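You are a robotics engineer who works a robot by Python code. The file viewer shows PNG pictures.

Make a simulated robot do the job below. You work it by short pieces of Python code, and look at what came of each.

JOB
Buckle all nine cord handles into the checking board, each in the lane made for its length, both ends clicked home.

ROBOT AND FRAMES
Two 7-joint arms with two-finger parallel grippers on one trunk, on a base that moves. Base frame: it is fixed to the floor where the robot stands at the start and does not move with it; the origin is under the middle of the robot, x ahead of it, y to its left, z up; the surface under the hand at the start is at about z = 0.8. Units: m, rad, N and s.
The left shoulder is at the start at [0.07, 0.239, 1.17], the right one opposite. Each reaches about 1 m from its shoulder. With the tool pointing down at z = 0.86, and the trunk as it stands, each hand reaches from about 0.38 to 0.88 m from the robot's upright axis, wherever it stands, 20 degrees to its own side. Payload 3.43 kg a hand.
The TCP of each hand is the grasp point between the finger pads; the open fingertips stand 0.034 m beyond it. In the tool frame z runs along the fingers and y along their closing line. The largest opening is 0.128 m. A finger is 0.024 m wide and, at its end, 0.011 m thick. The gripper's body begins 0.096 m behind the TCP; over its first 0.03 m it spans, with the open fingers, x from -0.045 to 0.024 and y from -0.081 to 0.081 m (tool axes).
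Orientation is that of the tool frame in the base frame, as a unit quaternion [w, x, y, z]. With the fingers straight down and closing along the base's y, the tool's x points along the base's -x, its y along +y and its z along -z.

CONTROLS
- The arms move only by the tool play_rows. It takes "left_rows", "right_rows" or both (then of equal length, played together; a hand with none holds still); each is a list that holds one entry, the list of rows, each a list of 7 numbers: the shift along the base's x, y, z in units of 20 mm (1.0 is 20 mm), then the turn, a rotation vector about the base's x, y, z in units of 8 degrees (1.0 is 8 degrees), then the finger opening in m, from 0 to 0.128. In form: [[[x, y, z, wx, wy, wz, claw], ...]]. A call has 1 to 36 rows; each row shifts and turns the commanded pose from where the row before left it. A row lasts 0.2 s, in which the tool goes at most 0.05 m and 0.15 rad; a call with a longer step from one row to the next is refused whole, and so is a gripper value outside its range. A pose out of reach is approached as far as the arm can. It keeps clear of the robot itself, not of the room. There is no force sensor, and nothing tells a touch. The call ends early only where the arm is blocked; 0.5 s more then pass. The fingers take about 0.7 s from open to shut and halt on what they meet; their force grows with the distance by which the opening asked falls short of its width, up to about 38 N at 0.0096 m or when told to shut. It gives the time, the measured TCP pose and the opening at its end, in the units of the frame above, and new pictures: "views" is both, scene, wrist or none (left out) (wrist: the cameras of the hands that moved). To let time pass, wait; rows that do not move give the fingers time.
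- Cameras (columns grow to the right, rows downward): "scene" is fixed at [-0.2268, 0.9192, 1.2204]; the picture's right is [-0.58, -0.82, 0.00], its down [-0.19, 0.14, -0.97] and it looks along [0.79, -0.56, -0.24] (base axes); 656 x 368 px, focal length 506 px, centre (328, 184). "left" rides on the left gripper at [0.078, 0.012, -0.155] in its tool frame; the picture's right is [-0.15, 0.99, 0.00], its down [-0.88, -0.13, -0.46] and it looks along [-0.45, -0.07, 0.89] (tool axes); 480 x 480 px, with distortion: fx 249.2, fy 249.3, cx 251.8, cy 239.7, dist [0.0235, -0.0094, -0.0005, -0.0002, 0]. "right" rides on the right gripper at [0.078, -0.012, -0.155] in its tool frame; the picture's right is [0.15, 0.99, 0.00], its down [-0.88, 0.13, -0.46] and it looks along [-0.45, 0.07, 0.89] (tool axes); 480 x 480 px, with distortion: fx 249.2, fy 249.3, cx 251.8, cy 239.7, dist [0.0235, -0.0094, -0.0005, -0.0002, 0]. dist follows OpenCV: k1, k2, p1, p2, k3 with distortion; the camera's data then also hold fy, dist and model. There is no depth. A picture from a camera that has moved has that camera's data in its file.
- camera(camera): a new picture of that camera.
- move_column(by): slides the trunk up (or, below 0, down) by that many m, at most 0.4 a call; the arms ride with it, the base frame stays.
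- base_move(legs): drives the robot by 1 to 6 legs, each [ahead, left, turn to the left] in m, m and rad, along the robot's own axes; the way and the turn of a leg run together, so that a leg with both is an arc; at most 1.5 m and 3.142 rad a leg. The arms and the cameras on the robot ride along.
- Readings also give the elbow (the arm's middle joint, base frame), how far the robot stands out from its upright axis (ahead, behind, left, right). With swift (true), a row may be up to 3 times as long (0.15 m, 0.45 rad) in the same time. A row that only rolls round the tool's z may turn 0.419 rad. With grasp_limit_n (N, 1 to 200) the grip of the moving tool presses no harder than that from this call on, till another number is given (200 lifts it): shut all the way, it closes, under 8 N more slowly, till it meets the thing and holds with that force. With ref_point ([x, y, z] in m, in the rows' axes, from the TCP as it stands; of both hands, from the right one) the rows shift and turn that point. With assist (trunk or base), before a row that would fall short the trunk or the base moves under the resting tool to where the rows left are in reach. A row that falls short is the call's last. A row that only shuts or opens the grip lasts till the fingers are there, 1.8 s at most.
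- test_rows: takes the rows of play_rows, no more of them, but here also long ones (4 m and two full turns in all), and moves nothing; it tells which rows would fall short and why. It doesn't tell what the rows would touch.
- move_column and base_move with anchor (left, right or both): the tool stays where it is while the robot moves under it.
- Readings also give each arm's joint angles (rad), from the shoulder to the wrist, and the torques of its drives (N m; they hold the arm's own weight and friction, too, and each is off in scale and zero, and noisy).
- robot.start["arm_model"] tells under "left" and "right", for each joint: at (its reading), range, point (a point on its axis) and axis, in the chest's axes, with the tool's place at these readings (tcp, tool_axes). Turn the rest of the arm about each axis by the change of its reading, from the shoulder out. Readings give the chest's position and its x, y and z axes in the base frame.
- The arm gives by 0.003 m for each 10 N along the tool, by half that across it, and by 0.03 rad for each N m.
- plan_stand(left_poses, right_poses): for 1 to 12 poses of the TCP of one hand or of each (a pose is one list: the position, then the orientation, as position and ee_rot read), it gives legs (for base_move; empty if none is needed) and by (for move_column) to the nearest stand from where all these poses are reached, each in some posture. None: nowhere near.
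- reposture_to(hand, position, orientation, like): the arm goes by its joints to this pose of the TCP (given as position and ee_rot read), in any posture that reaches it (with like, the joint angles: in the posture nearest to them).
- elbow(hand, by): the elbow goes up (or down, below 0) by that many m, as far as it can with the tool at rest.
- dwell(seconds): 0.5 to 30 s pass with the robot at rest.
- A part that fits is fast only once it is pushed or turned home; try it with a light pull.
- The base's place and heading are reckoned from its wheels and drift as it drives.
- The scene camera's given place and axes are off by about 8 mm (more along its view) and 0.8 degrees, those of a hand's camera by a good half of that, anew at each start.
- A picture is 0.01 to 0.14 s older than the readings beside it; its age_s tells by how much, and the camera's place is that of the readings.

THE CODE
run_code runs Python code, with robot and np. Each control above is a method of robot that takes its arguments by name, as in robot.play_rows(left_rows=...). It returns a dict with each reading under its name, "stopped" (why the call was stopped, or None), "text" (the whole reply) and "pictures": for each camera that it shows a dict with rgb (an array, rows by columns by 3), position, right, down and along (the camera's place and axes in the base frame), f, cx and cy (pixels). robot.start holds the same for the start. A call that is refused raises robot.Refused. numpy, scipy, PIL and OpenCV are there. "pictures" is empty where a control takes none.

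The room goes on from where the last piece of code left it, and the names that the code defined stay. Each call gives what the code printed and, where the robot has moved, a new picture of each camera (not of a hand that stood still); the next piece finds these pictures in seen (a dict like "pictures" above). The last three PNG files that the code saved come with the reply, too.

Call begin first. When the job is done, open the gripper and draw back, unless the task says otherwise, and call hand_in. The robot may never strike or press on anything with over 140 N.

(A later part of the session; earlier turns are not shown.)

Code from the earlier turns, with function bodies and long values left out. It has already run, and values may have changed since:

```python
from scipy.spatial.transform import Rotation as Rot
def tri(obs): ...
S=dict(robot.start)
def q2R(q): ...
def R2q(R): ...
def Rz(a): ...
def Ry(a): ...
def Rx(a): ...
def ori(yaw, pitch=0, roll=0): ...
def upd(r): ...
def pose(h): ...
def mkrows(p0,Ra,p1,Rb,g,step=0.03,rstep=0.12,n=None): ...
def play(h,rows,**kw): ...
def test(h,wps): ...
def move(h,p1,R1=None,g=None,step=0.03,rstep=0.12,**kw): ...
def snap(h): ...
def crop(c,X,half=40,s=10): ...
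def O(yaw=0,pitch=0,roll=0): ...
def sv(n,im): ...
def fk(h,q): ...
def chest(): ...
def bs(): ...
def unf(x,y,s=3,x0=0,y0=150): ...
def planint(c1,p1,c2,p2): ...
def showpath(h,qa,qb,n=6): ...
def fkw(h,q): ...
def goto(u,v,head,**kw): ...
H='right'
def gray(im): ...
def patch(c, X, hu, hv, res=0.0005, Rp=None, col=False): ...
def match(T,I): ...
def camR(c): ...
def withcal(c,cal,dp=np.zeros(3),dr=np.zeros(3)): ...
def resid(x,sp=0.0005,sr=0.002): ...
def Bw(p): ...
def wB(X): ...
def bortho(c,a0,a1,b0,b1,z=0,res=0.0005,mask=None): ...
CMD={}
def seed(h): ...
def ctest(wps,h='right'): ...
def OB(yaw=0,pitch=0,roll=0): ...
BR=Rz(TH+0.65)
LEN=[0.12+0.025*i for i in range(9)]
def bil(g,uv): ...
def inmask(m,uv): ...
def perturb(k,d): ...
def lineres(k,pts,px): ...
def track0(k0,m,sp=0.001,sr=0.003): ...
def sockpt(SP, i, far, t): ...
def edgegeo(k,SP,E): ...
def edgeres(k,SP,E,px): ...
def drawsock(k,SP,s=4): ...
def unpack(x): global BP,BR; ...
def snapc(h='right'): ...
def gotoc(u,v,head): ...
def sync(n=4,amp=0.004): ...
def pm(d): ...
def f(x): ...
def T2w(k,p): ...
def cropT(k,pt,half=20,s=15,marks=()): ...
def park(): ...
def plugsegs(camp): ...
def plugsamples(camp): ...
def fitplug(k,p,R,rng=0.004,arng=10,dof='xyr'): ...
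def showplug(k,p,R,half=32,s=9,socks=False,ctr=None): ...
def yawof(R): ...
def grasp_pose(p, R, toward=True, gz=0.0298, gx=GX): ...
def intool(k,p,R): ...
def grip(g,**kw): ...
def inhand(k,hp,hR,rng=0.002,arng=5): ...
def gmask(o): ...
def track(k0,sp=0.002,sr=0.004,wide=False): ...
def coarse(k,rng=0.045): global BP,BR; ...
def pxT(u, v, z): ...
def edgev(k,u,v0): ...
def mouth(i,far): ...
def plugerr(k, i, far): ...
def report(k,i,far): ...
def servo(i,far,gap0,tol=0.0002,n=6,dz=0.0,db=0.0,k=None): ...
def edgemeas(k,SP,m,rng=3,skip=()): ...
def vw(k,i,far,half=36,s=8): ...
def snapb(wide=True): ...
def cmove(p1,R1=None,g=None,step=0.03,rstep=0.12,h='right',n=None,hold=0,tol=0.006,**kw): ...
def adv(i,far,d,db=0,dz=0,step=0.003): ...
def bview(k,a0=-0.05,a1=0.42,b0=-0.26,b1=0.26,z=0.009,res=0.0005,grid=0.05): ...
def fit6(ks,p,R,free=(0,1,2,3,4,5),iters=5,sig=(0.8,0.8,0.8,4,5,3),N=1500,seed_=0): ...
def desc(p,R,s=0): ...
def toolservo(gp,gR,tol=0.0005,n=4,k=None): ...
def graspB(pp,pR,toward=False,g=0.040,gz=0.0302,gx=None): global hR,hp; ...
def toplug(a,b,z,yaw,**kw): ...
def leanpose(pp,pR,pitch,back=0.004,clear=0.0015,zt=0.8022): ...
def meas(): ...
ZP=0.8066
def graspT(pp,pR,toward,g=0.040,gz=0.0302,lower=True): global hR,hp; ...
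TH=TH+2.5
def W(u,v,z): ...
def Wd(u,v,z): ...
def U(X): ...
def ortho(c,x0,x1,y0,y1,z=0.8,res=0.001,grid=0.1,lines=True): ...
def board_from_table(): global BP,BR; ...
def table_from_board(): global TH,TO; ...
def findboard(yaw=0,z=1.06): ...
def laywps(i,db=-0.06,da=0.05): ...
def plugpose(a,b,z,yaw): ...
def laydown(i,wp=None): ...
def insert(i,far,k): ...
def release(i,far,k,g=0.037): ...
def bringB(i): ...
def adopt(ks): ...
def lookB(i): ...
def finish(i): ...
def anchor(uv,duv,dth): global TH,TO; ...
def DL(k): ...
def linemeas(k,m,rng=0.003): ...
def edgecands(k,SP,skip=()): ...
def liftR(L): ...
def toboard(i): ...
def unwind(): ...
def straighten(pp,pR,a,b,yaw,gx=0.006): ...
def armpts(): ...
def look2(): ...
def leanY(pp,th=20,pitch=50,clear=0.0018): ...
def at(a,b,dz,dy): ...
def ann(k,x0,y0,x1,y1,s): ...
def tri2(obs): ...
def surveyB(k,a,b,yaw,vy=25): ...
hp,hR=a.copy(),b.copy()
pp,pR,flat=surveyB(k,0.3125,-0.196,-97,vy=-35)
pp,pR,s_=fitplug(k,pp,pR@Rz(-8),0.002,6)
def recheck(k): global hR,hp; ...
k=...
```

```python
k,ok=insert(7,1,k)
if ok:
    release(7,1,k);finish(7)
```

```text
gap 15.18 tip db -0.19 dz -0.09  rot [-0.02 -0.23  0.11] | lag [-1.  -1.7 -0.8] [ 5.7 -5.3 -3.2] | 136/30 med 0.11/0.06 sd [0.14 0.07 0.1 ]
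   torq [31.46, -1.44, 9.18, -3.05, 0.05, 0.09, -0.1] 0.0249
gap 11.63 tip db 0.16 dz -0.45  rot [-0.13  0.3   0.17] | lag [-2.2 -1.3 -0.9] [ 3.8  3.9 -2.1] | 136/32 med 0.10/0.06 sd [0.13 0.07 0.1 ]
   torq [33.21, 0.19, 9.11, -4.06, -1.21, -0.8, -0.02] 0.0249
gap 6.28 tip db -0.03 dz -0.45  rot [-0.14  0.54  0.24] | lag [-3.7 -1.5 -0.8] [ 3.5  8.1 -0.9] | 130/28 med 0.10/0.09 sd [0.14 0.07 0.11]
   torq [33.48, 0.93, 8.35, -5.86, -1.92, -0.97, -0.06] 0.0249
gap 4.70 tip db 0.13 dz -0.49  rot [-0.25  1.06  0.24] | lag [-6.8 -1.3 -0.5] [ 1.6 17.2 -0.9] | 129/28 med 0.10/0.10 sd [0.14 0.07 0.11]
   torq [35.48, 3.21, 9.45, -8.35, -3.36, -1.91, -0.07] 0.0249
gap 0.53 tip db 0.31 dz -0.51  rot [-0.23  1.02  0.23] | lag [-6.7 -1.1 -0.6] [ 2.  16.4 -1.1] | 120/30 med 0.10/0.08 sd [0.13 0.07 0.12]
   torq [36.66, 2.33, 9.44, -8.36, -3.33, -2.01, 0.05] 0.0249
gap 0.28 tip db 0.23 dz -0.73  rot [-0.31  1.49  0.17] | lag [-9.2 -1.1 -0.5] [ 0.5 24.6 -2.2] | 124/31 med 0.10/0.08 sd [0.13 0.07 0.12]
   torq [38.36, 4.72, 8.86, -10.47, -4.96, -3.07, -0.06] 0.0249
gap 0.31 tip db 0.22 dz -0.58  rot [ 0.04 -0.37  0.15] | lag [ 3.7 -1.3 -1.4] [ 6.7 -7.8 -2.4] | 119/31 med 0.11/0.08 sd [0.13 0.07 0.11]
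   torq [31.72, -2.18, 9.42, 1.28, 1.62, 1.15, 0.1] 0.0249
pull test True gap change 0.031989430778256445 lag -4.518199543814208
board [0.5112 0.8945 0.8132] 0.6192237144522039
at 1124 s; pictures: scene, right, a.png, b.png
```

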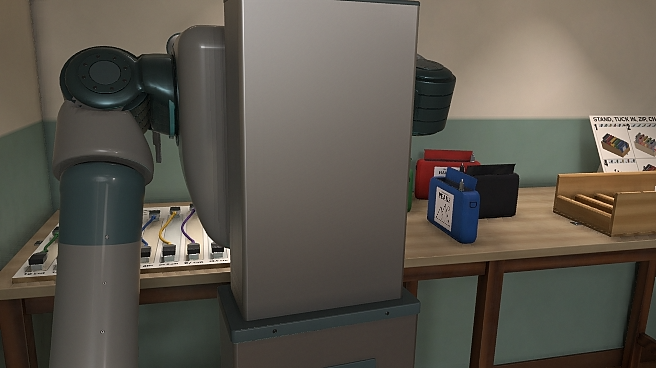

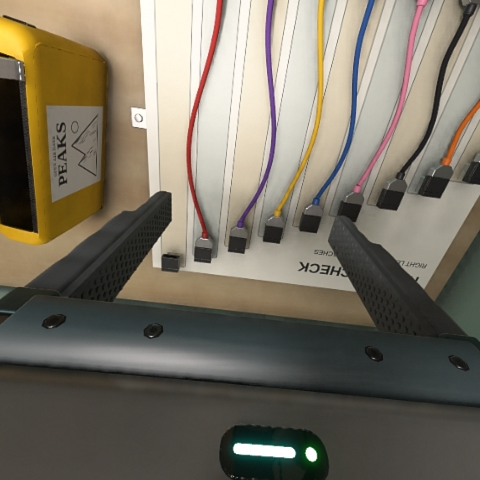

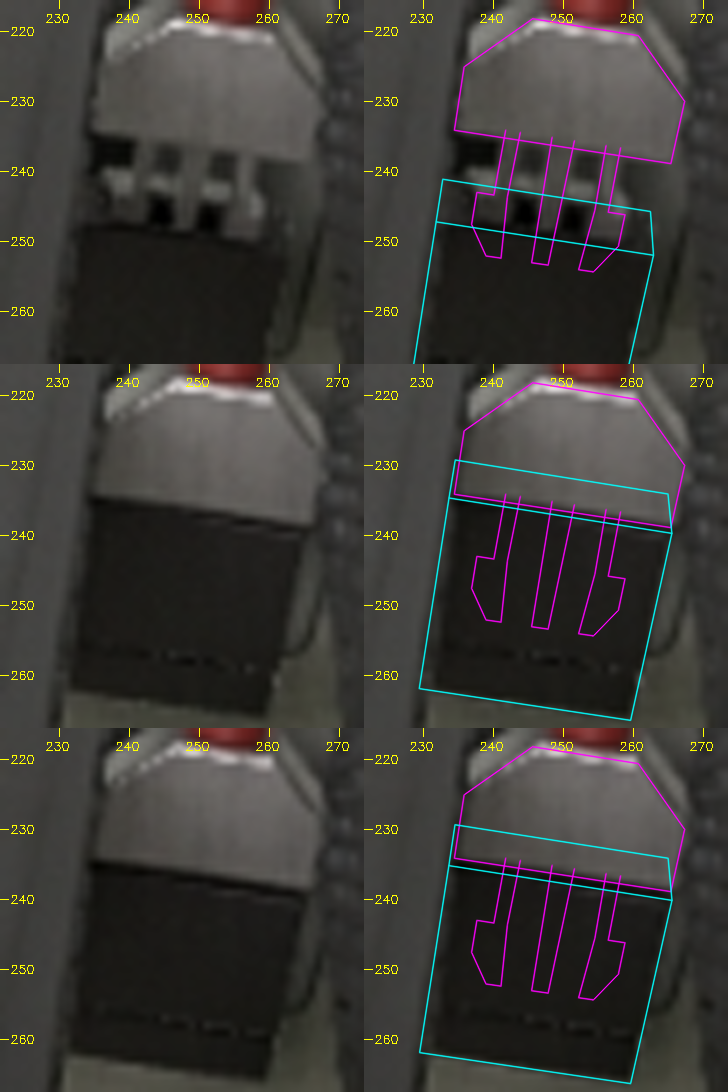

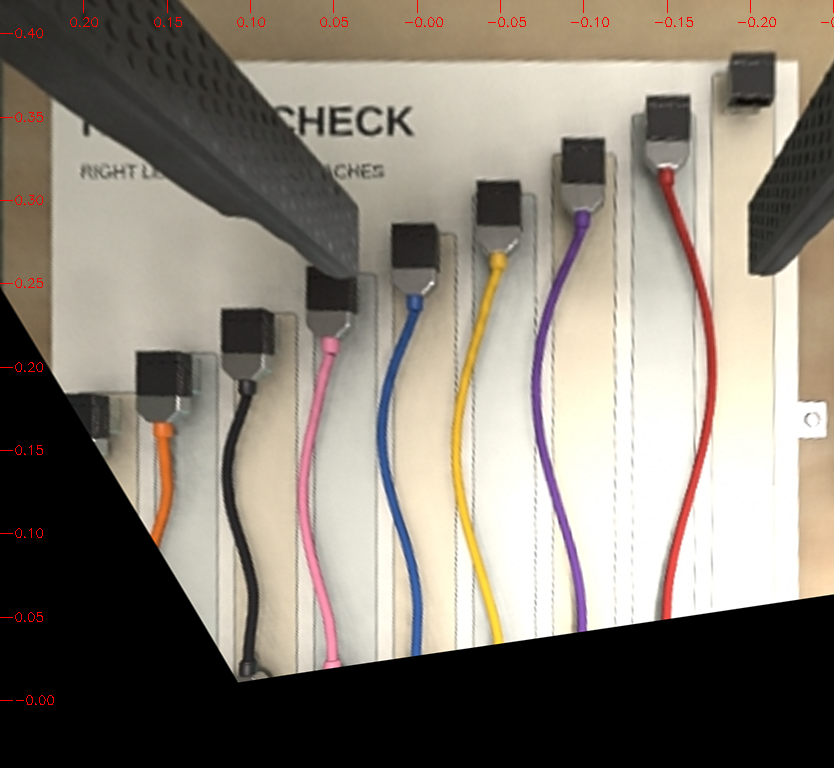

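```python
cmove(W(0.72,0.78,1.12),O(0),g=0.06)
m=LEN[8]+0.0377
wp8=[(m-a_,b_,h_-(0.011 if j<2 else 0)) for j,(a_,b_,h_) in enumerate(laywps(8,db=-0.08,da=0.04))];print(np.round(wp8,3))
path=[(W(0.80,0.42,1.12),O(0)),(W(0.826,0.415,0.837),O(0)),(W(0.78,0.415,1.1),O(0)),(W(0.74,0.415,1.26),O(0)),(W(0.58,0.45,1.26),O(0)),(W(0.57,0.61,1.26),O(0))]+[(Bw([w[0]-0.0134,w[1],w[2]+0.03]),OB(0)) for w in wp8]
t=ctest(path);print(t)
cmove(W(0.80,0.42,1.12),O(0));cmove(W(0.826,0.415,0.98),O(0),g=0.05,hold=2);sync(2);k=snapc()
pp,pR,s_=fitplug(k,W(0.838,0.416,ZP),Rz(TH),0.010,10);print(U(pp),yawof(pR)-TH,s_);armpts()
sv('b',showplug(k,pp,pR,28,8))
```

```text
[[ 0.065 -0.28   0.359]
 [ 0.065 -0.28   0.327]
 [ 0.212 -0.256  0.292]
 [ 0.303 -0.228  0.211]
 [ 0.355 -0.204  0.102]
 [ 0.37  -0.2    0.036]
 [ 0.337 -0.2    0.034]
 [ 0.337 -0.2    0.018]]
every row is in reach
sync [ 0.7594 -1.8555  0.0487  4.7408  2.5618 -4.967 ] tcp-cam [ 0.0802 -0.2947  0.8026 -0.9691 -2.3762 -2.7718]
[0.8416 0.4156 0.8066] 0.9999999999999964 2.1524261934611633
elbow [0.5933 0.1654 1.2384] wrist [0.8237 0.4123 1.2199] [1.801, 0.778, -1.801, 1.611, -1.407, 1.496, -2.222]
at 1132 s; pictures: scene, right, b.png
```

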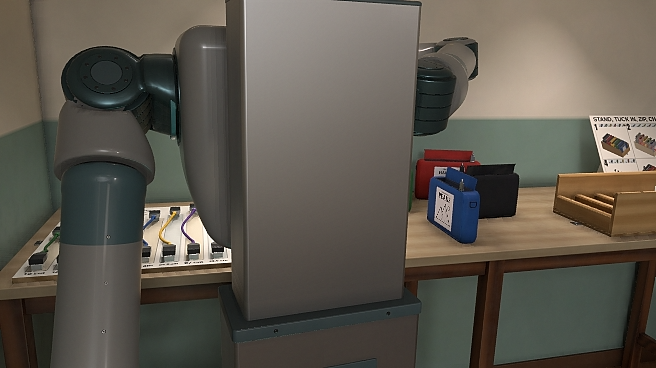

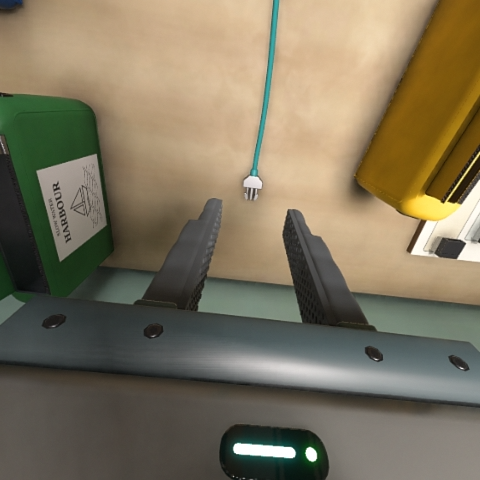

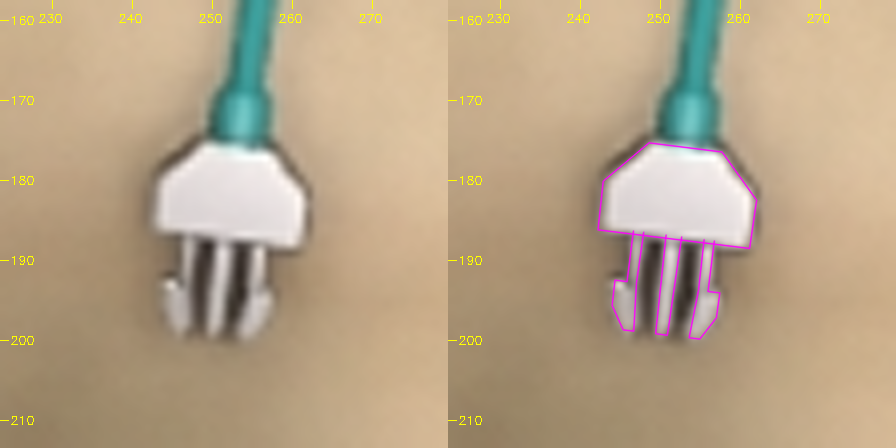

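```python
k=graspT(pp,pR,False);hp[1]=0.00045;print(hp,k['open']);armpts()
```

```text
before [-12.2471  -0.5888  30.2435] off [-0.8725  0.6664  0.2734] [0.756  0.7114 0.7747]
again [-13.9219   0.5639  30.1547]
opening 0.0248
in hand [-14.1188   0.8735  30.0997] len check at [0.8423 0.4162 0.8066]
[-0.0141  0.0004  0.0301] 0.0248
elbow [0.6069 0.176  1.1714] wrist [0.8247 0.4164 1.0757] [1.606, 0.749, -1.887, 1.585, -1.552, 1.283, -2.203]
at 1139 s; pictures: scene, right, a.png
```

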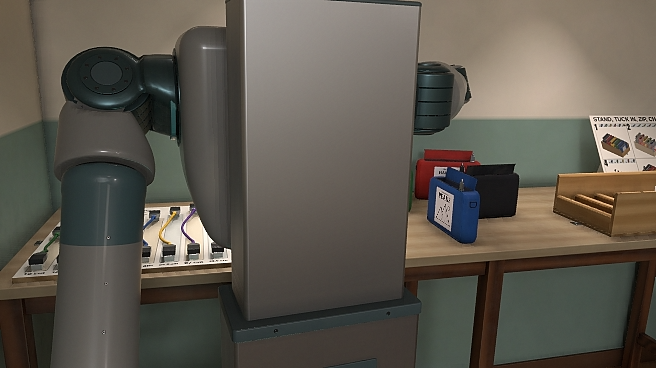

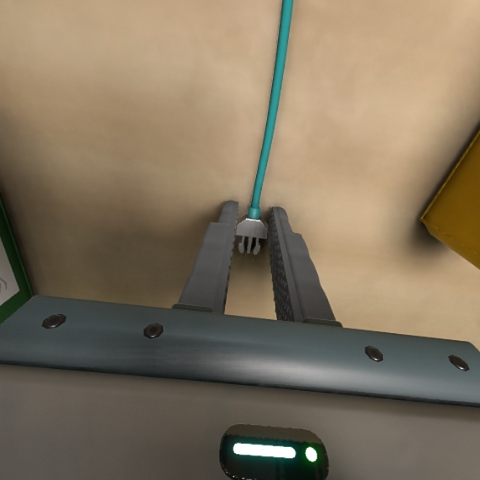

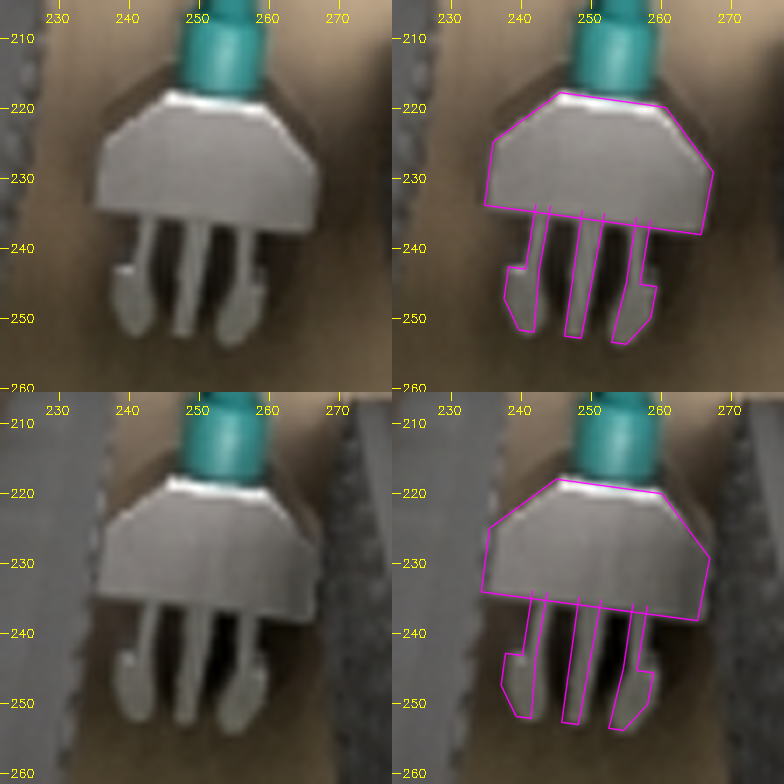

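```python
p=U(CMD[H][0])
path=[(W(p[0]-0.003,p[1],0.87),CMD[H][1]),(W(0.79,0.415,1.03),O(0)),(W(0.73,0.415,1.17),O(0)),(W(0.71,0.415,1.25),O(0)),(W(0.58,0.45,1.25),O(0)),(W(0.565,0.612,1.25),O(0))]
t=ctest(path);print(t);ims=[]
if 'every' in t:
    for j,(q,R) in enumerate(path):
        cmove(q,R,step=0.011 if j<2 else 0.007,hold=3 if j>2 else 0)
        if j in(3,4):upd(robot.dwell(seconds=3));ims.append(snapc()['rgb'])
    upd(robot.dwell(seconds=8));sync(2)
    k=snapb();print(k['info']);adopt([k]);recheck(k);a,b,im=inhand(k,hp,hR);sv('a',im)
    sv('b',np.hstack(ims));sv('c',bview(k,-0.1,0.42,-0.4,0.25,z=0.016,res=0.001,grid=0.05))
```

```text
every row is in reach
sync [-1.1699 -2.1838  2.7999 -3.6667  1.5414  2.9609] tcp-cam [-0.0506 -0.0083  0.0003 -0.5732 -1.8762 -0.2304]
lag [-0.5  3.6  3.2] [-4.3 -0.2 -0.8] | 260/148 med 0.12/0.09 sd [0.9  0.55 0.85]
board [0.5113 0.8897 0.81  ] 0.6965154513984508
in hand now [-14.3488   0.68    30.0997] [-14.1188   0.45    30.0997] [ 0.    0.   -0.36]
at 1180 s; pictures: scene, right, a.png, b.png, c.png
```

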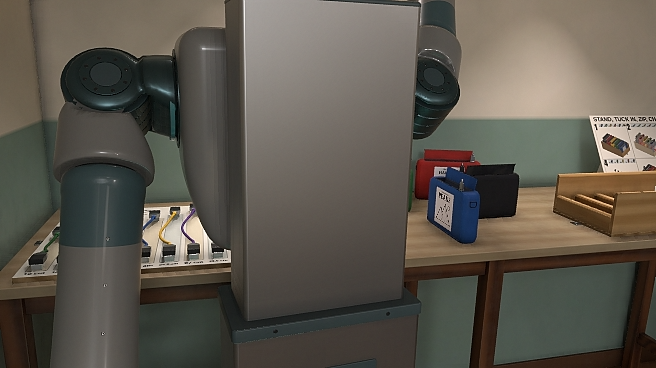

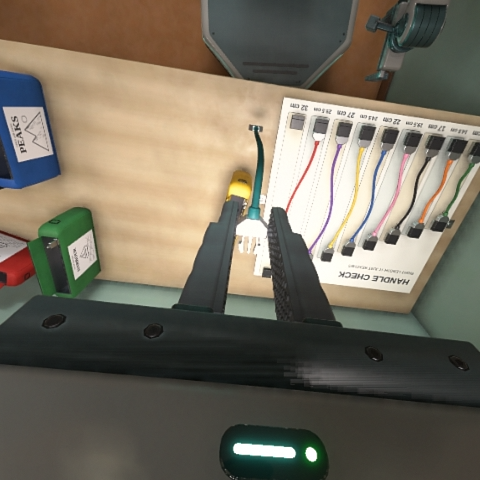

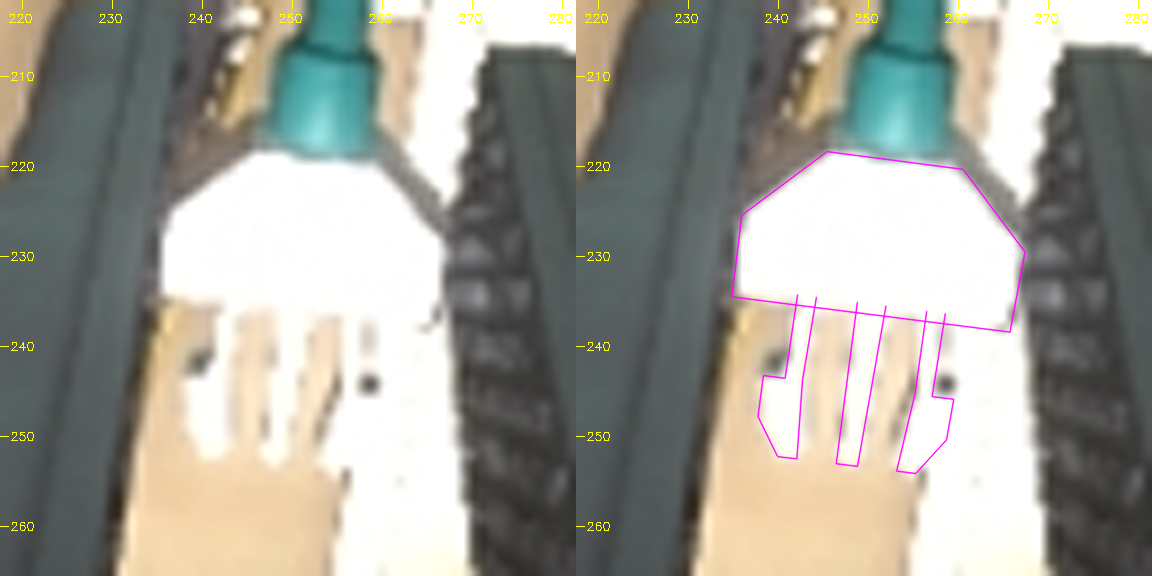

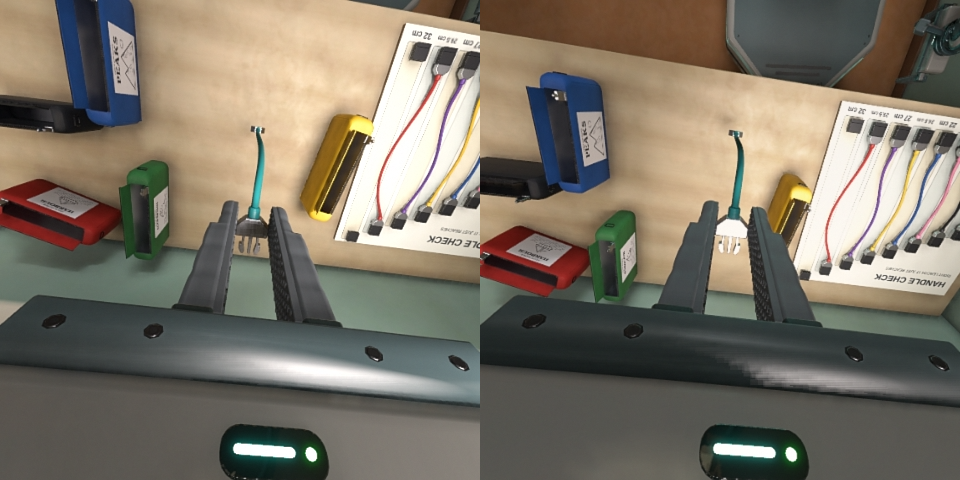

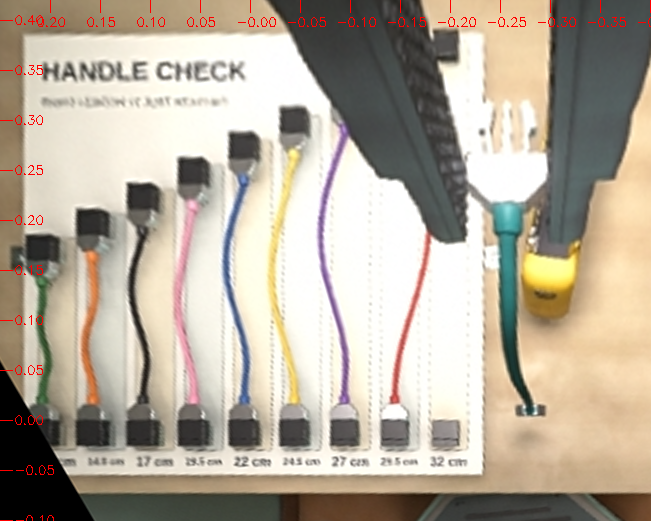

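```python
hp[1]=0.0006
wp8=[(0.065,-0.278,0.359),(0.065,-0.278,0.327),(0.212,-0.240,0.292),(0.303,-0.212,0.211),(0.353,-0.200,0.102),(0.366,-0.2,0.037),(0.3355,-0.2,0.035),(0.3362,-0.2,0.018)]
t=ctest([plugpose(*w,0) for w in wp8]+[plugpose(0.37,-0.2,0.018,0)]);print(t);ims=[]
if 'every' in t:
    for j,w in enumerate(wp8):
        toplug(*w,0,step=0.008,hold=3 if j<2 else 2)
        if j in(1,2,3,4,6):
            k=snapb();print(j,k['info'])
            if j in(2,3,4):adopt([k])
            ims.append(k['rgb'][:340])
    k=servo(8,1,0.020,n=4,tol=0.0003);print(S['right_joint angles'])
    if recheck(k):k=servo(8,1,0.020,n=5,tol=0.0003)
    sv('a',vw(k,8,1));ims.append(k['rgb'][:340]);sv('b',np.vstack([np.hstack(ims[:3]),np.hstack(ims[3:])]))
```

```text
every row is in reach
1 lag [-1.1 -1.6 -2.7] [ 2.8 -3.1 -2.2] | 268/120 med 0.11/0.12 sd [0.76 0.45 0.72]
2 lag [-2.  -0.5 -2.9] [-0.6 -7.5 -0.9] | 375/114 med 0.08/0.08 sd [0.61 0.3  0.41]
board [0.5131 0.8901 0.8129] 0.7502204535068273
3 lag [ 1.5 -0.7 -2.2] [ 0.8 -6.  -0.7] | 227/57 med 0.07/0.08 sd [0.58 0.28 0.4 ]
board [0.5114 0.8905 0.8151] 0.7897396281721889
4 lag [-0.3  0.1  0.1] [ 1.8 -7.2 -1.1] | 128/44 med 0.09/0.08 sd [0.42 0.21 0.33]
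board [0.5115 0.8901 0.815 ] 0.8506720599127817
6 lag [-0.5 -0.6  1. ] [ 2.9 -0.7 -0.6] | 110/26 med 0.08/0.06 sd [0.25 0.12 0.26]
gap 21.89 tip db -0.98 dz 0.95  rot [0.15 0.03 0.01] | lag [-0.4 -0.9  0.9] [2.6 0.6 0.1] | 96/31 med 0.09/0.06 sd [0.22 0.09 0.21]
gap 19.85 tip db 0.65 dz -0.87  rot [ 0.11  0.03 -0.01] | lag [-0.2 -0.2  0. ] [ 2.   0.5 -0.1] | 98/29 med 0.09/0.07 sd [0.22 0.09 0.21]
gap 19.67 tip db -0.46 dz 0.13  rot [ 0.1   0.01 -0.02] | lag [ 0.1 -0.7  0.1] [ 1.7  0.2 -0.4] | 98/31 med 0.10/0.09 sd [0.23 0.09 0.22]
gap 19.82 tip db -0.45 dz -0.15  rot [ 0.12  0.   -0.02] | lag [ 0.2 -1.  -0. ] [ 2.1  0.  -0.3] | 95/31 med 0.09/0.07 sd [0.22 0.09 0.21]
[1.698, 0.154, -2.021, 1.265, -1.307, 1.201, -2.012]
in hand now [-14.2488   0.56    30.0997] [-14.1188   0.6     30.0997] [-0.    0.   -2.18]
gap 19.69 tip db 0.16 dz -0.13  rot [ 0.11 -0.    2.16] | lag [ 0.2 -1.  -0. ] [ 2.  -0.  -0.3] | 97/31 med 0.09/0.07 sd [0.22 0.09 0.21]
gap 20.51 tip db 0.31 dz 0.89  rot [-0.04 -0.45  0.24] | lag [-0.5 -0.8  0.6] [ 1.2 -8.   3.9] | 97/31 med 0.10/0.07 sd [0.22 0.09 0.23]
gap 19.81 tip db 0.95 dz -0.69  rot [0.05 0.18 0.2 ] | lag [-0.2 -0.   0. ] [ 2.1 -4.8  7.4] | 95/31 med 0.10/0.09 sd [0.22 0.09 0.22]
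gap 20.11 tip db 0.09 dz 0.20  rot [ 0.02  0.21 -0.32] | lag [-0.3  0.   0.5] [ 2.3 -1.2  1.9] | 98/31 med 0.09/0.08 sd [0.22 0.09 0.22]
gap 20.54 tip db 0.07 dz 0.40  rot [-0.12 -0.24  0.16] | lag [-0.9  0.1  0.7] [ 0.3 -5.3  4.8] | 98/31 med 0.10/0.07 sd [0.22 0.09 0.2 ]
at 1207 s; pictures: scene, right, a.png, b.png
```

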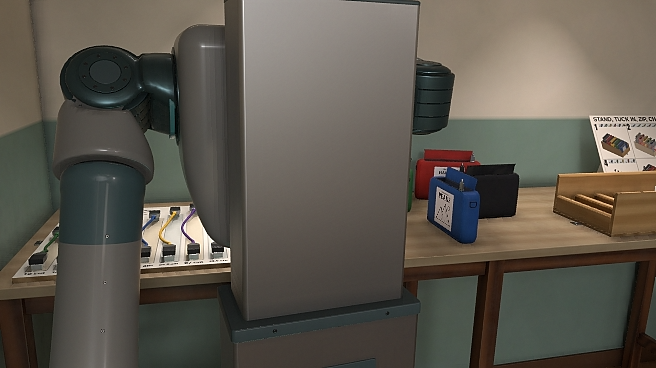

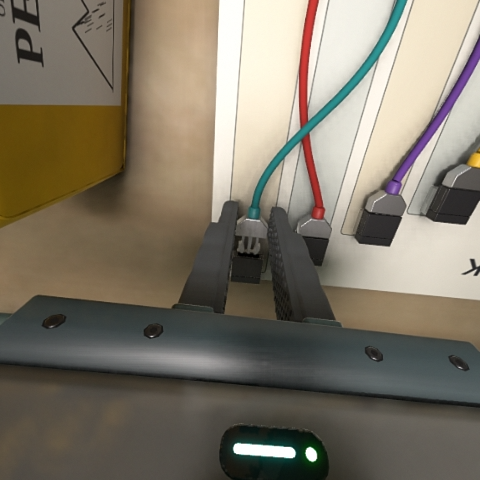

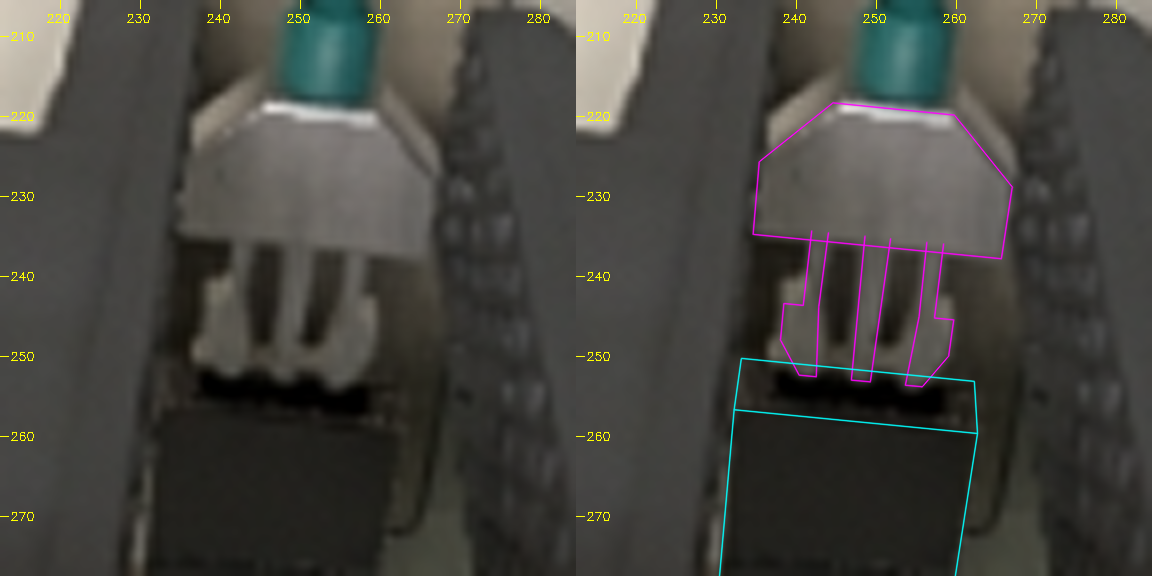

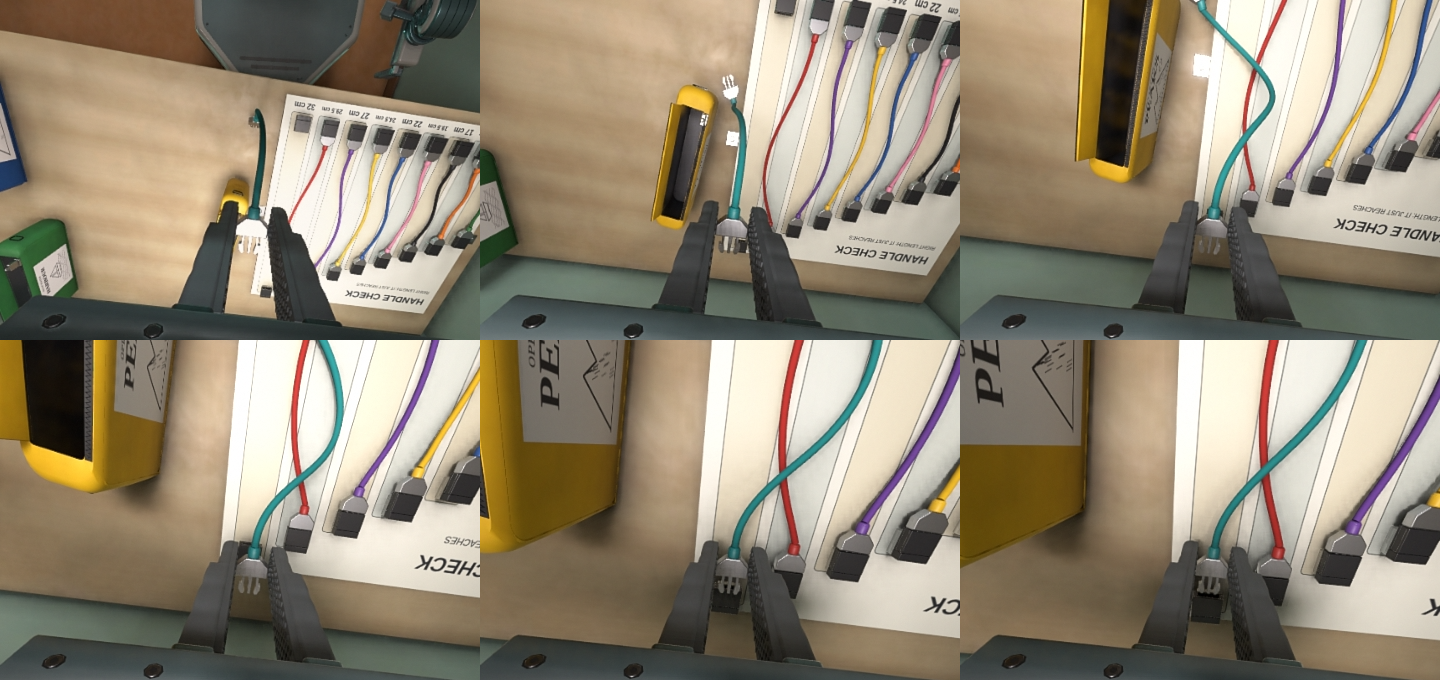

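```python
for j,im in((2,ims[1]),(3,ims[2])):
    q,Rq=plugpose(*wp8[j],0);Rq=BR@np.diag([-1.,1,-1]);q=Bw(wp8[j])-Rq@hp
    kk=perturb(k,np.r_[q-k['tp'],Rot.from_matrix(Rq@k['tR'].T).as_rotvec()]);kk=dict(kk);full=np.zeros((480,480,3),np.uint8);full[:340]=im;kk['rgb']=full
    sv('ab'[j-2],bview(kk,-0.06,0.30,-0.38,-0.08,z=-0.004,res=0.0005,grid=0.02))
```

```text
at 1207 s; pictures: a.png, b.png
```

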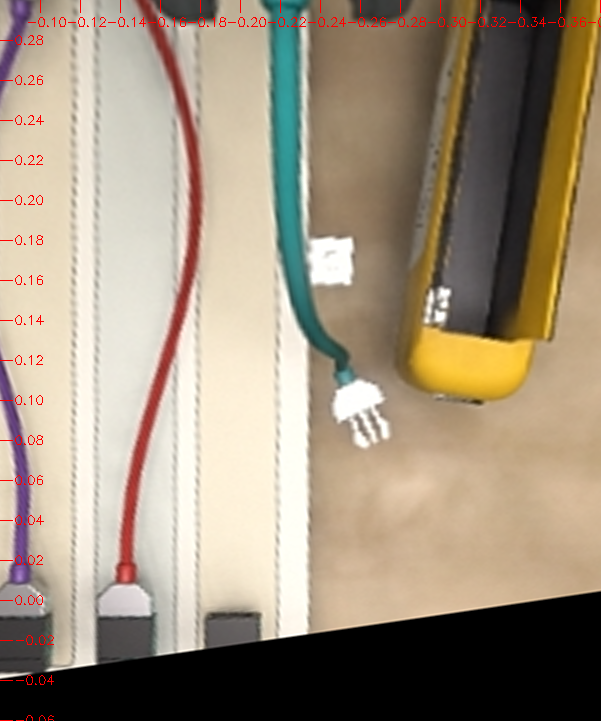

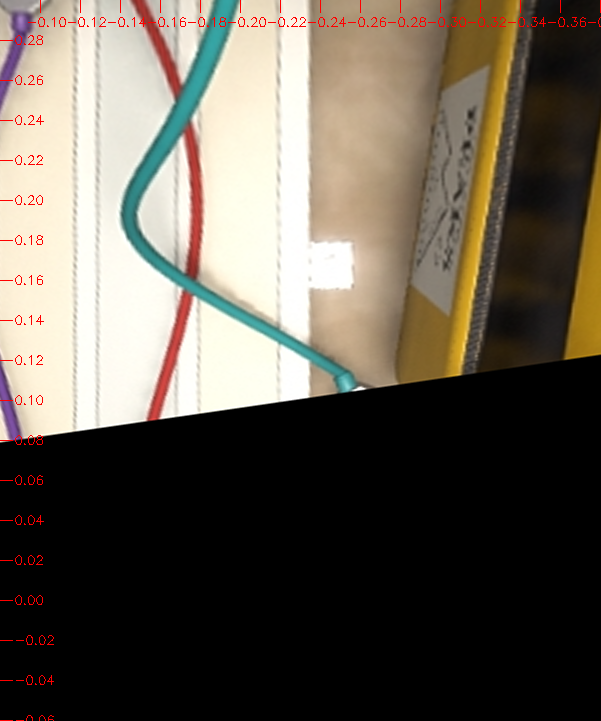

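```python
for w in [(0.333,-0.2,0.04),(0.32,-0.2,0.11),(0.27,-0.215,0.21),(0.19,-0.24,0.30),(0.155,-0.255,0.375)]:toplug(*w,0,step=0.008)
toplug(0.045,-0.285,0.365,0,step=0.005,hold=3);upd(robot.dwell(seconds=8))
ims=[]
for w in [(0.045,-0.285,0.343),(0.075,-0.28,0.325),(0.11,-0.272,0.30),(0.16,-0.258,0.26),(0.235,-0.235,0.19)]:
    toplug(*w,0,step=0.006,hold=1);k=snapb();ims.append(bview(k,-0.08,0.22,-0.38,-0.14,z=-0.004,res=0.0008,grid=0.04))
sv('b',np.hstack(ims))
```

```text
at 1246 s; pictures: scene, right, b.png
```

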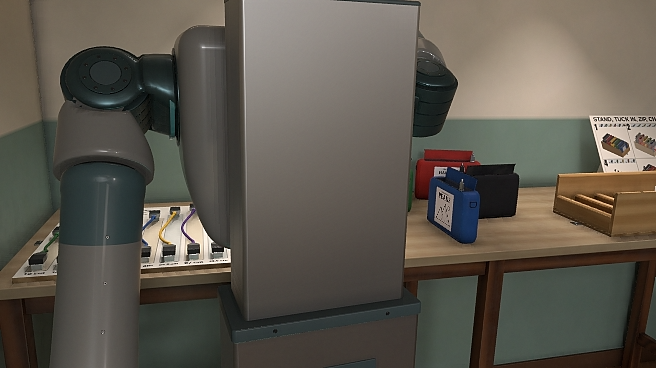

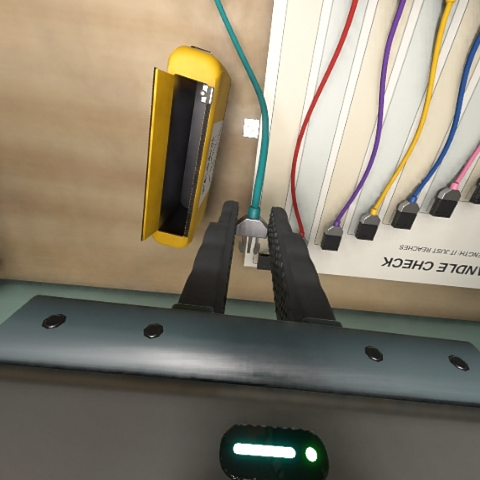

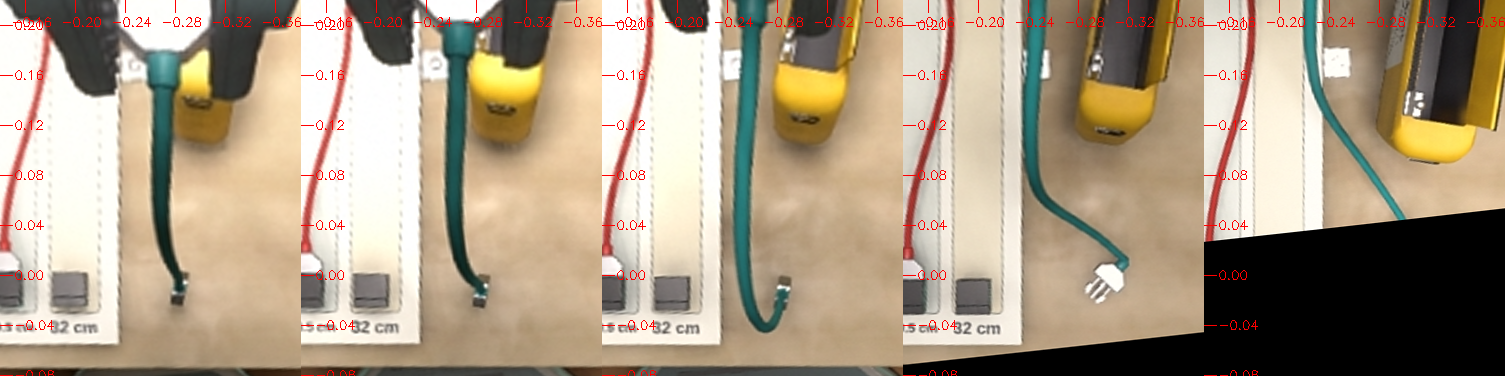

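```python
for j,w in enumerate([(0.28,-0.212,0.135),(0.32,-0.20,0.075),(0.3335,-0.2,0.036),(0.3355,-0.2,0.018)]):
    toplug(*w,0,step=0.006,hold=2)
    if j in(0,2):
        k=snapb();print(j,k['info'])
        if j==0:adopt([k]);sv('b',k['rgb'])
k=servo(8,1,0.020,n=4,tol=0.0003);print(S['right_joint angles'])
if recheck(k):k=servo(8,1,0.020,n=5,tol=0.0003)
sv('a',vw(k,8,1))
```

```text
0 lag [ 0.4 -2.3  1.9] [-0.4 -3.2  3.9] | 210/44 med 0.08/0.09 sd [0.48 0.19 0.36]
board [0.512  0.8934 0.8131] 0.625968912865325
2 lag [-1.3 -0.3 -0.9] [-1.4 -4.2  3.1] | 105/30 med 0.09/0.08 sd [0.28 0.11 0.22]
gap 24.25 tip db -0.78 dz -0.25  rot [-0.1  -0.24  0.18] | lag [-2.2 -0.7 -0.4] [-1.7 -4.1  3.2] | 100/31 med 0.09/0.08 sd [0.23 0.08 0.2 ]
gap 19.55 tip db -0.06 dz -0.48  rot [-0.15 -0.12 -0.32] | lag [-1.8 -0.5 -1. ] [-4.4 -6.3 -2.5] | 95/30 med 0.10/0.05 sd [0.23 0.09 0.21]
gap 19.65 tip db -0.32 dz 0.32  rot [ 0.32  0.18 -0.04] | lag [-1.3 -0.9 -0.6] [ 1.2 -3.1 -3.2] | 95/31 med 0.11/0.06 sd [0.23 0.09 0.21]
gap 19.90 tip db 0.69 dz 0.01  rot [0.18 0.17 0.17] | lag [-1.2 -0.4 -0.5] [ 4.4 -0.1 -0.1] | 96/31 med 0.11/0.07 sd [0.22 0.09 0.21]
[1.703, 0.15, -2.023, 1.264, -1.297, 1.203, -1.981]
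in hand now [-14.22     0.5289  30.0997] [-14.2488   0.56    30.0997] [0. 0. 0.]
at 1258 s; pictures: scene, right, b.png, a.png
```

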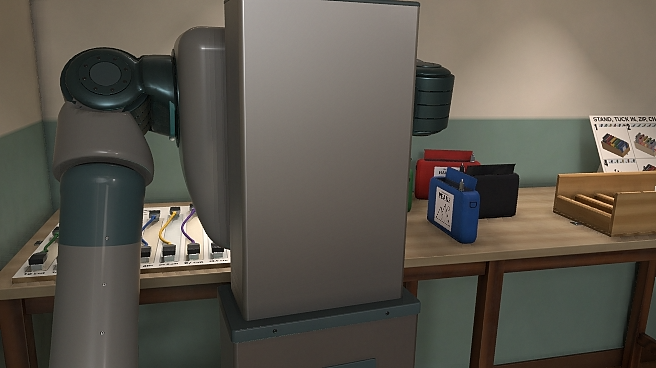

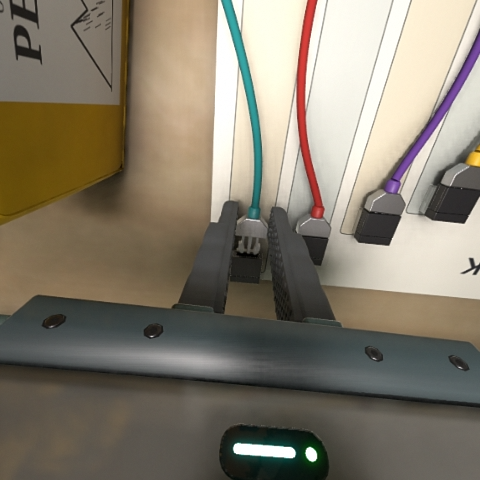

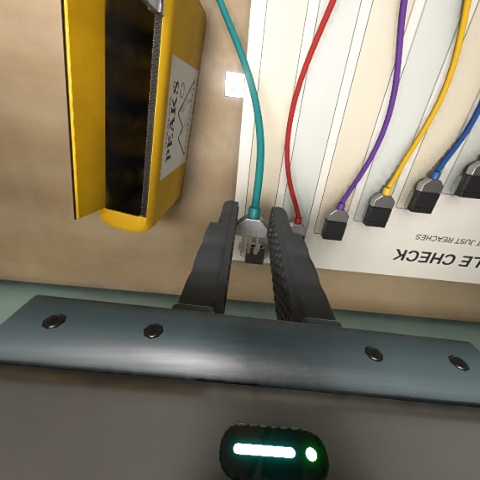

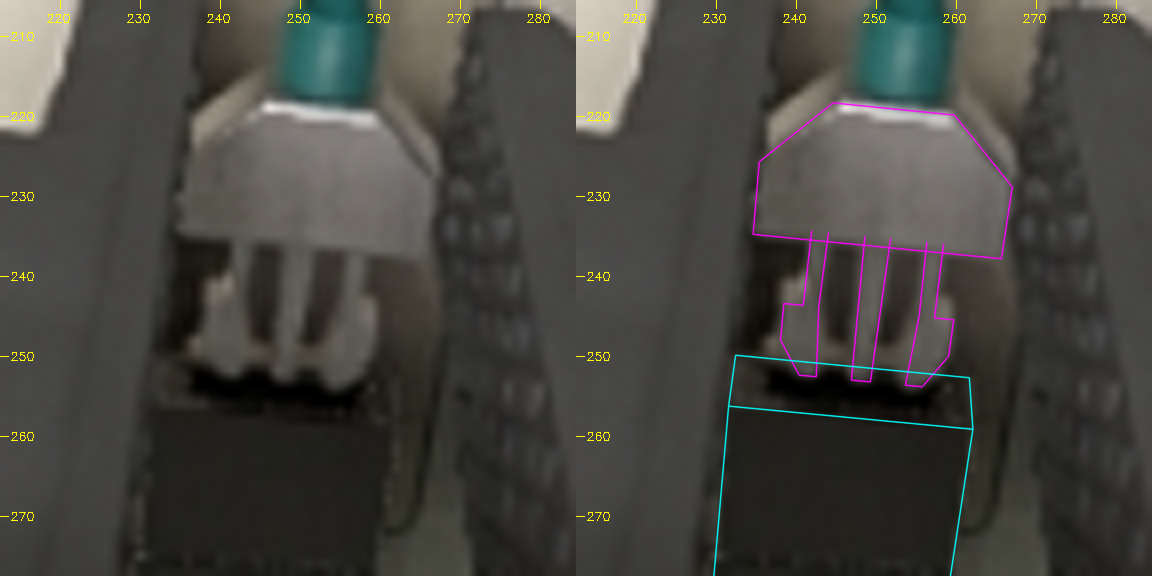

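```python
k=servo(8,1,0.020,n=2,tol=0.0003,k=k)
k,ok=insert(8,1,k)
if ok:
    release(8,1,k)
    cmove(Bw([0.30,-0.18,0.22]),OB(0),g=0.05);cmove(Bw([0.06,-0.24,0.22]),OB(0),g=0.08,hold=2);k=snapb();print(k['info'])
    sv('b',bview(k,-0.08,0.22,-0.38,-0.12,z=-0.002,res=0.0004,grid=0.02))
```

```text
gap 19.90 tip db 0.69 dz 0.01  rot [0.18 0.17 0.17] | lag [-1.2 -0.4 -0.5] [ 4.4 -0.1 -0.1] | 96/31 med 0.11/0.07 sd [0.22 0.09 0.21]
gap 20.27 tip db -0.06 dz -0.05  rot [-0.45 -0.18  0.15] | lag [-1.6 -0.3 -0.7] [-3.4 -3.3  2.6] | 97/30 med 0.10/0.06 sd [0.24 0.1  0.21]
gap 14.94 tip db -0.24 dz -0.04  rot [-0.45 -0.19  0.15] | lag [-1.3 -0.5 -0.7] [-3.5 -3.4  2.6] | 96/29 med 0.10/0.08 sd [0.22 0.09 0.21]
   torq [31.67, -0.44, 8.0, -3.59, -0.12, -0.17, 0.07] 0.0248
gap 12.30 tip db 0.71 dz -0.07  rot [-0.47  0.16  0.1 ] | lag [-3.5  0.5 -0.5] [-3.8  2.7  1.7] | 96/29 med 0.11/0.05 sd [0.22 0.09 0.21]
   torq [32.49, 0.37, 9.19, -5.75, -1.07, -0.8, 0.04] 0.0248
gap 6.94 tip db 0.64 dz -0.11  rot [-0.54  0.46  0.12] | lag [-4.9  0.5 -0.4] [-5.   7.9  1.9] | 91/24 med 0.11/0.08 sd [0.22 0.11 0.23]
   torq [33.44, 0.9, 9.33, -6.46, -1.65, -1.27, -0.12] 0.0248
gap 5.14 tip db 0.66 dz -0.10  rot [-0.57  0.93  0.19] | lag [-7.9  0.5 -0.1] [-5.6 16.2  3.2] | 96/25 med 0.12/0.06 sd [0.22 0.11 0.24]
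   torq [35.2, 1.82, 8.39, -8.69, -3.14, -2.62, -0.15] 0.0248
gap 1.19 tip db 0.55 dz -0.20  rot [-0.67  1.18  0.25] | lag [-7.8  0.4 -0.1] [-7.3 20.4  4.1] | 90/26 med 0.12/0.07 sd [0.22 0.11 0.24]
   torq [36.15, 1.47, 8.63, -9.66, -3.33, -3.13, -0.05] 0.0248
gap 0.90 tip db 0.43 dz -0.30  rot [-0.54  1.27  0.1 ] | lag [-10.5   0.3  -0.2] [-5.  22.   1.5] | 90/26 med 0.11/0.06 sd [0.21 0.11 0.24]
   torq [37.63, 3.74, 8.25, -11.07, -4.14, -3.95, -0.03] 0.0248
gap 1.09 tip db 0.37 dz -0.03  rot [-0.03 -0.8  -0.02] | lag [ 2.6  0.  -1. ] [  3.8 -14.2  -0.4] | 88/26 med 0.12/0.07 sd [0.22 0.1  0.23]
   torq [31.46, -1.36, 8.77, 0.03, 1.74, 1.35, 0.15] 0.0248
pull test True gap change 0.1881858179674789 lag -4.221572375067036
lag [-2.1 -0.7  0.6] [ 0.9 -3.  -5.9] | 180/61 med 0.07/0.08 sd [0.51 0.29 0.53]
at 1273 s; pictures: scene, right, a.png, b.png
```

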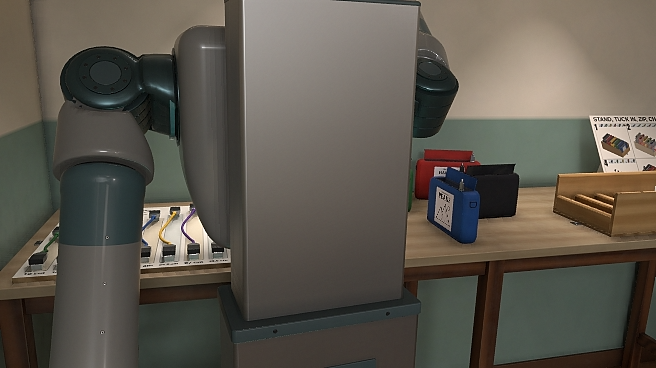

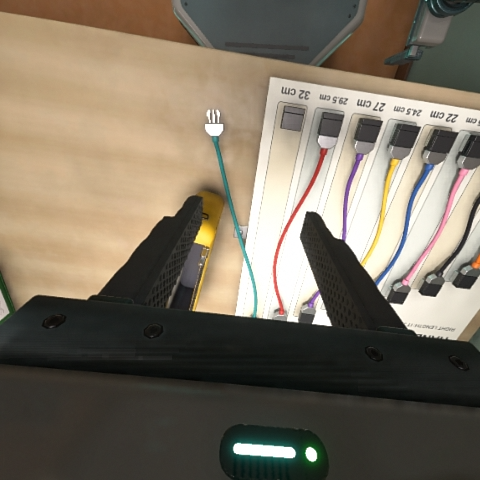

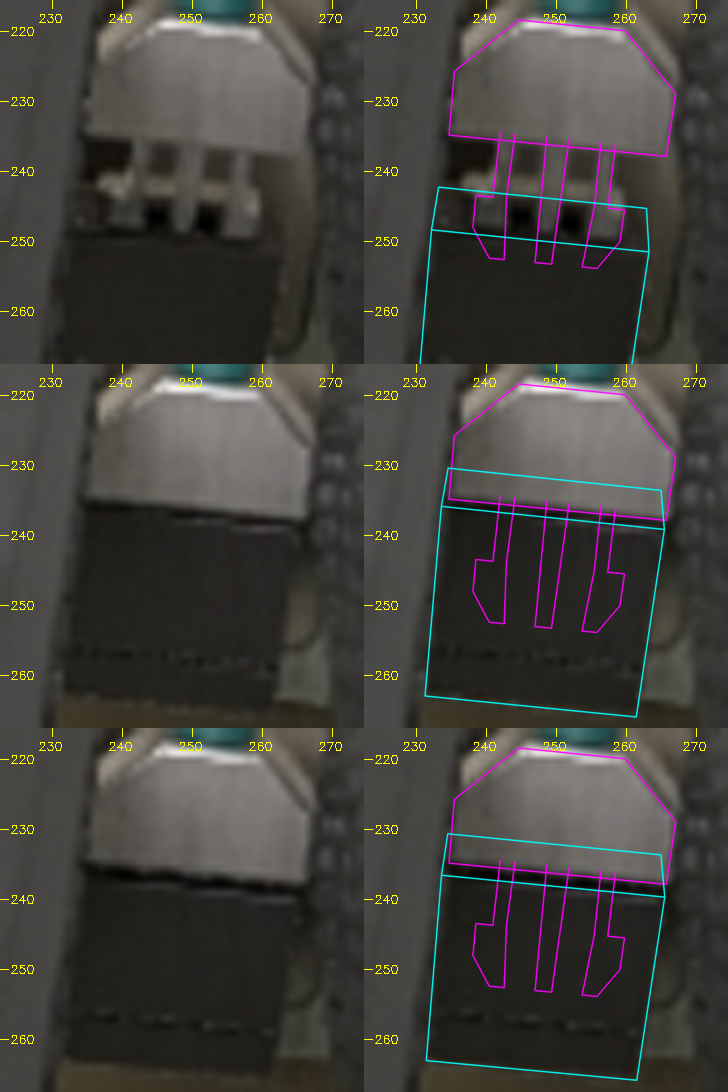

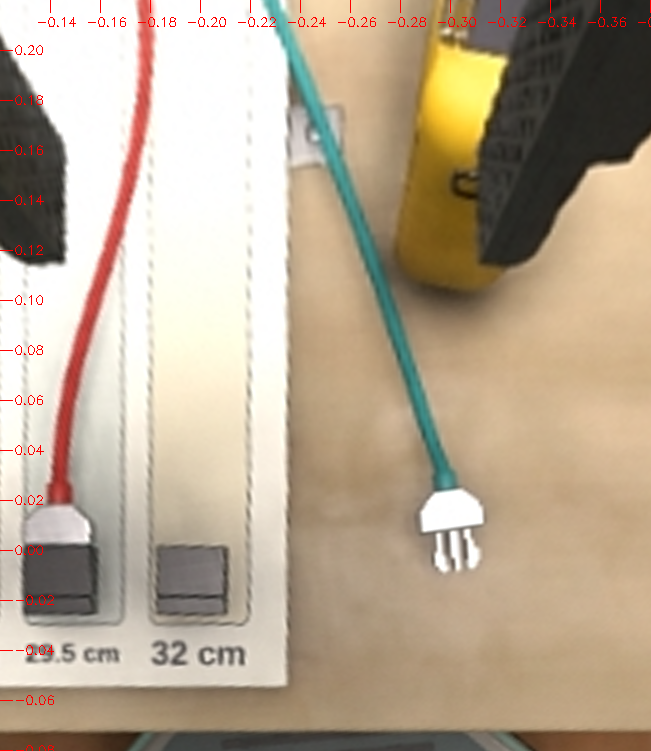

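```python
q=Bw([0.009,-0.301,0]);q[2]=ZP
gp,gR=grasp_pose(q,BR@Rz(186),True,0.0302,0.0126)
t=ctest([(gp+[0,0,0.14],gR),(gp+[0,0,0.05],gR),(gp,gR),(gp+[0,0,0.04],gR),(Bw([0.034,-0.2,0.06]),OB(0)),(Bw([0.0,-0.2,0.048]),OB(0))]);print(t,U(gp))
if 'every' in t:
    cmove(gp+[0,0,0.19],gR,g=0.05);cmove(gp+[0,0,0.10],gR,hold=2);sync(2);k=snapc()
    pp,pR,s_=fitplug(k,q,BR@Rz(186),0.008,10);print(U(pp),yawof(pR)-TH,s_);sv('c',showplug(k,pp,pR,28,8))
    if s_>1.5:
        k=graspT(pp,pR,True);hp[1]=0.0005;print(hp,k['open'])
```

```text
every row is in reach [0.5368 0.594  0.8368]
sync [-2.032  -0.5818 -0.1294  1.2074 -3.3427 -4.9949] tcp-cam [-0.287  -0.3066  0.5587  0.8211 -1.6567 -0.2398]
[0.523  0.5915 0.8066] 189.44596891286534 2.486033380259084
before [11.2759 -0.0377 30.3073] off [ 0.204  -0.0522  0.237 ] [0.5797 0.3608 0.6077]
again [13.259  -0.0951 30.1085]
opening 0.0247
in hand [13.2142  0.3178 30.0887] len check at [0.5238 0.592  0.8066]
[0.0132 0.0005 0.0301] 0.0247
at 1283 s; pictures: scene, right, c.png, a.png
```

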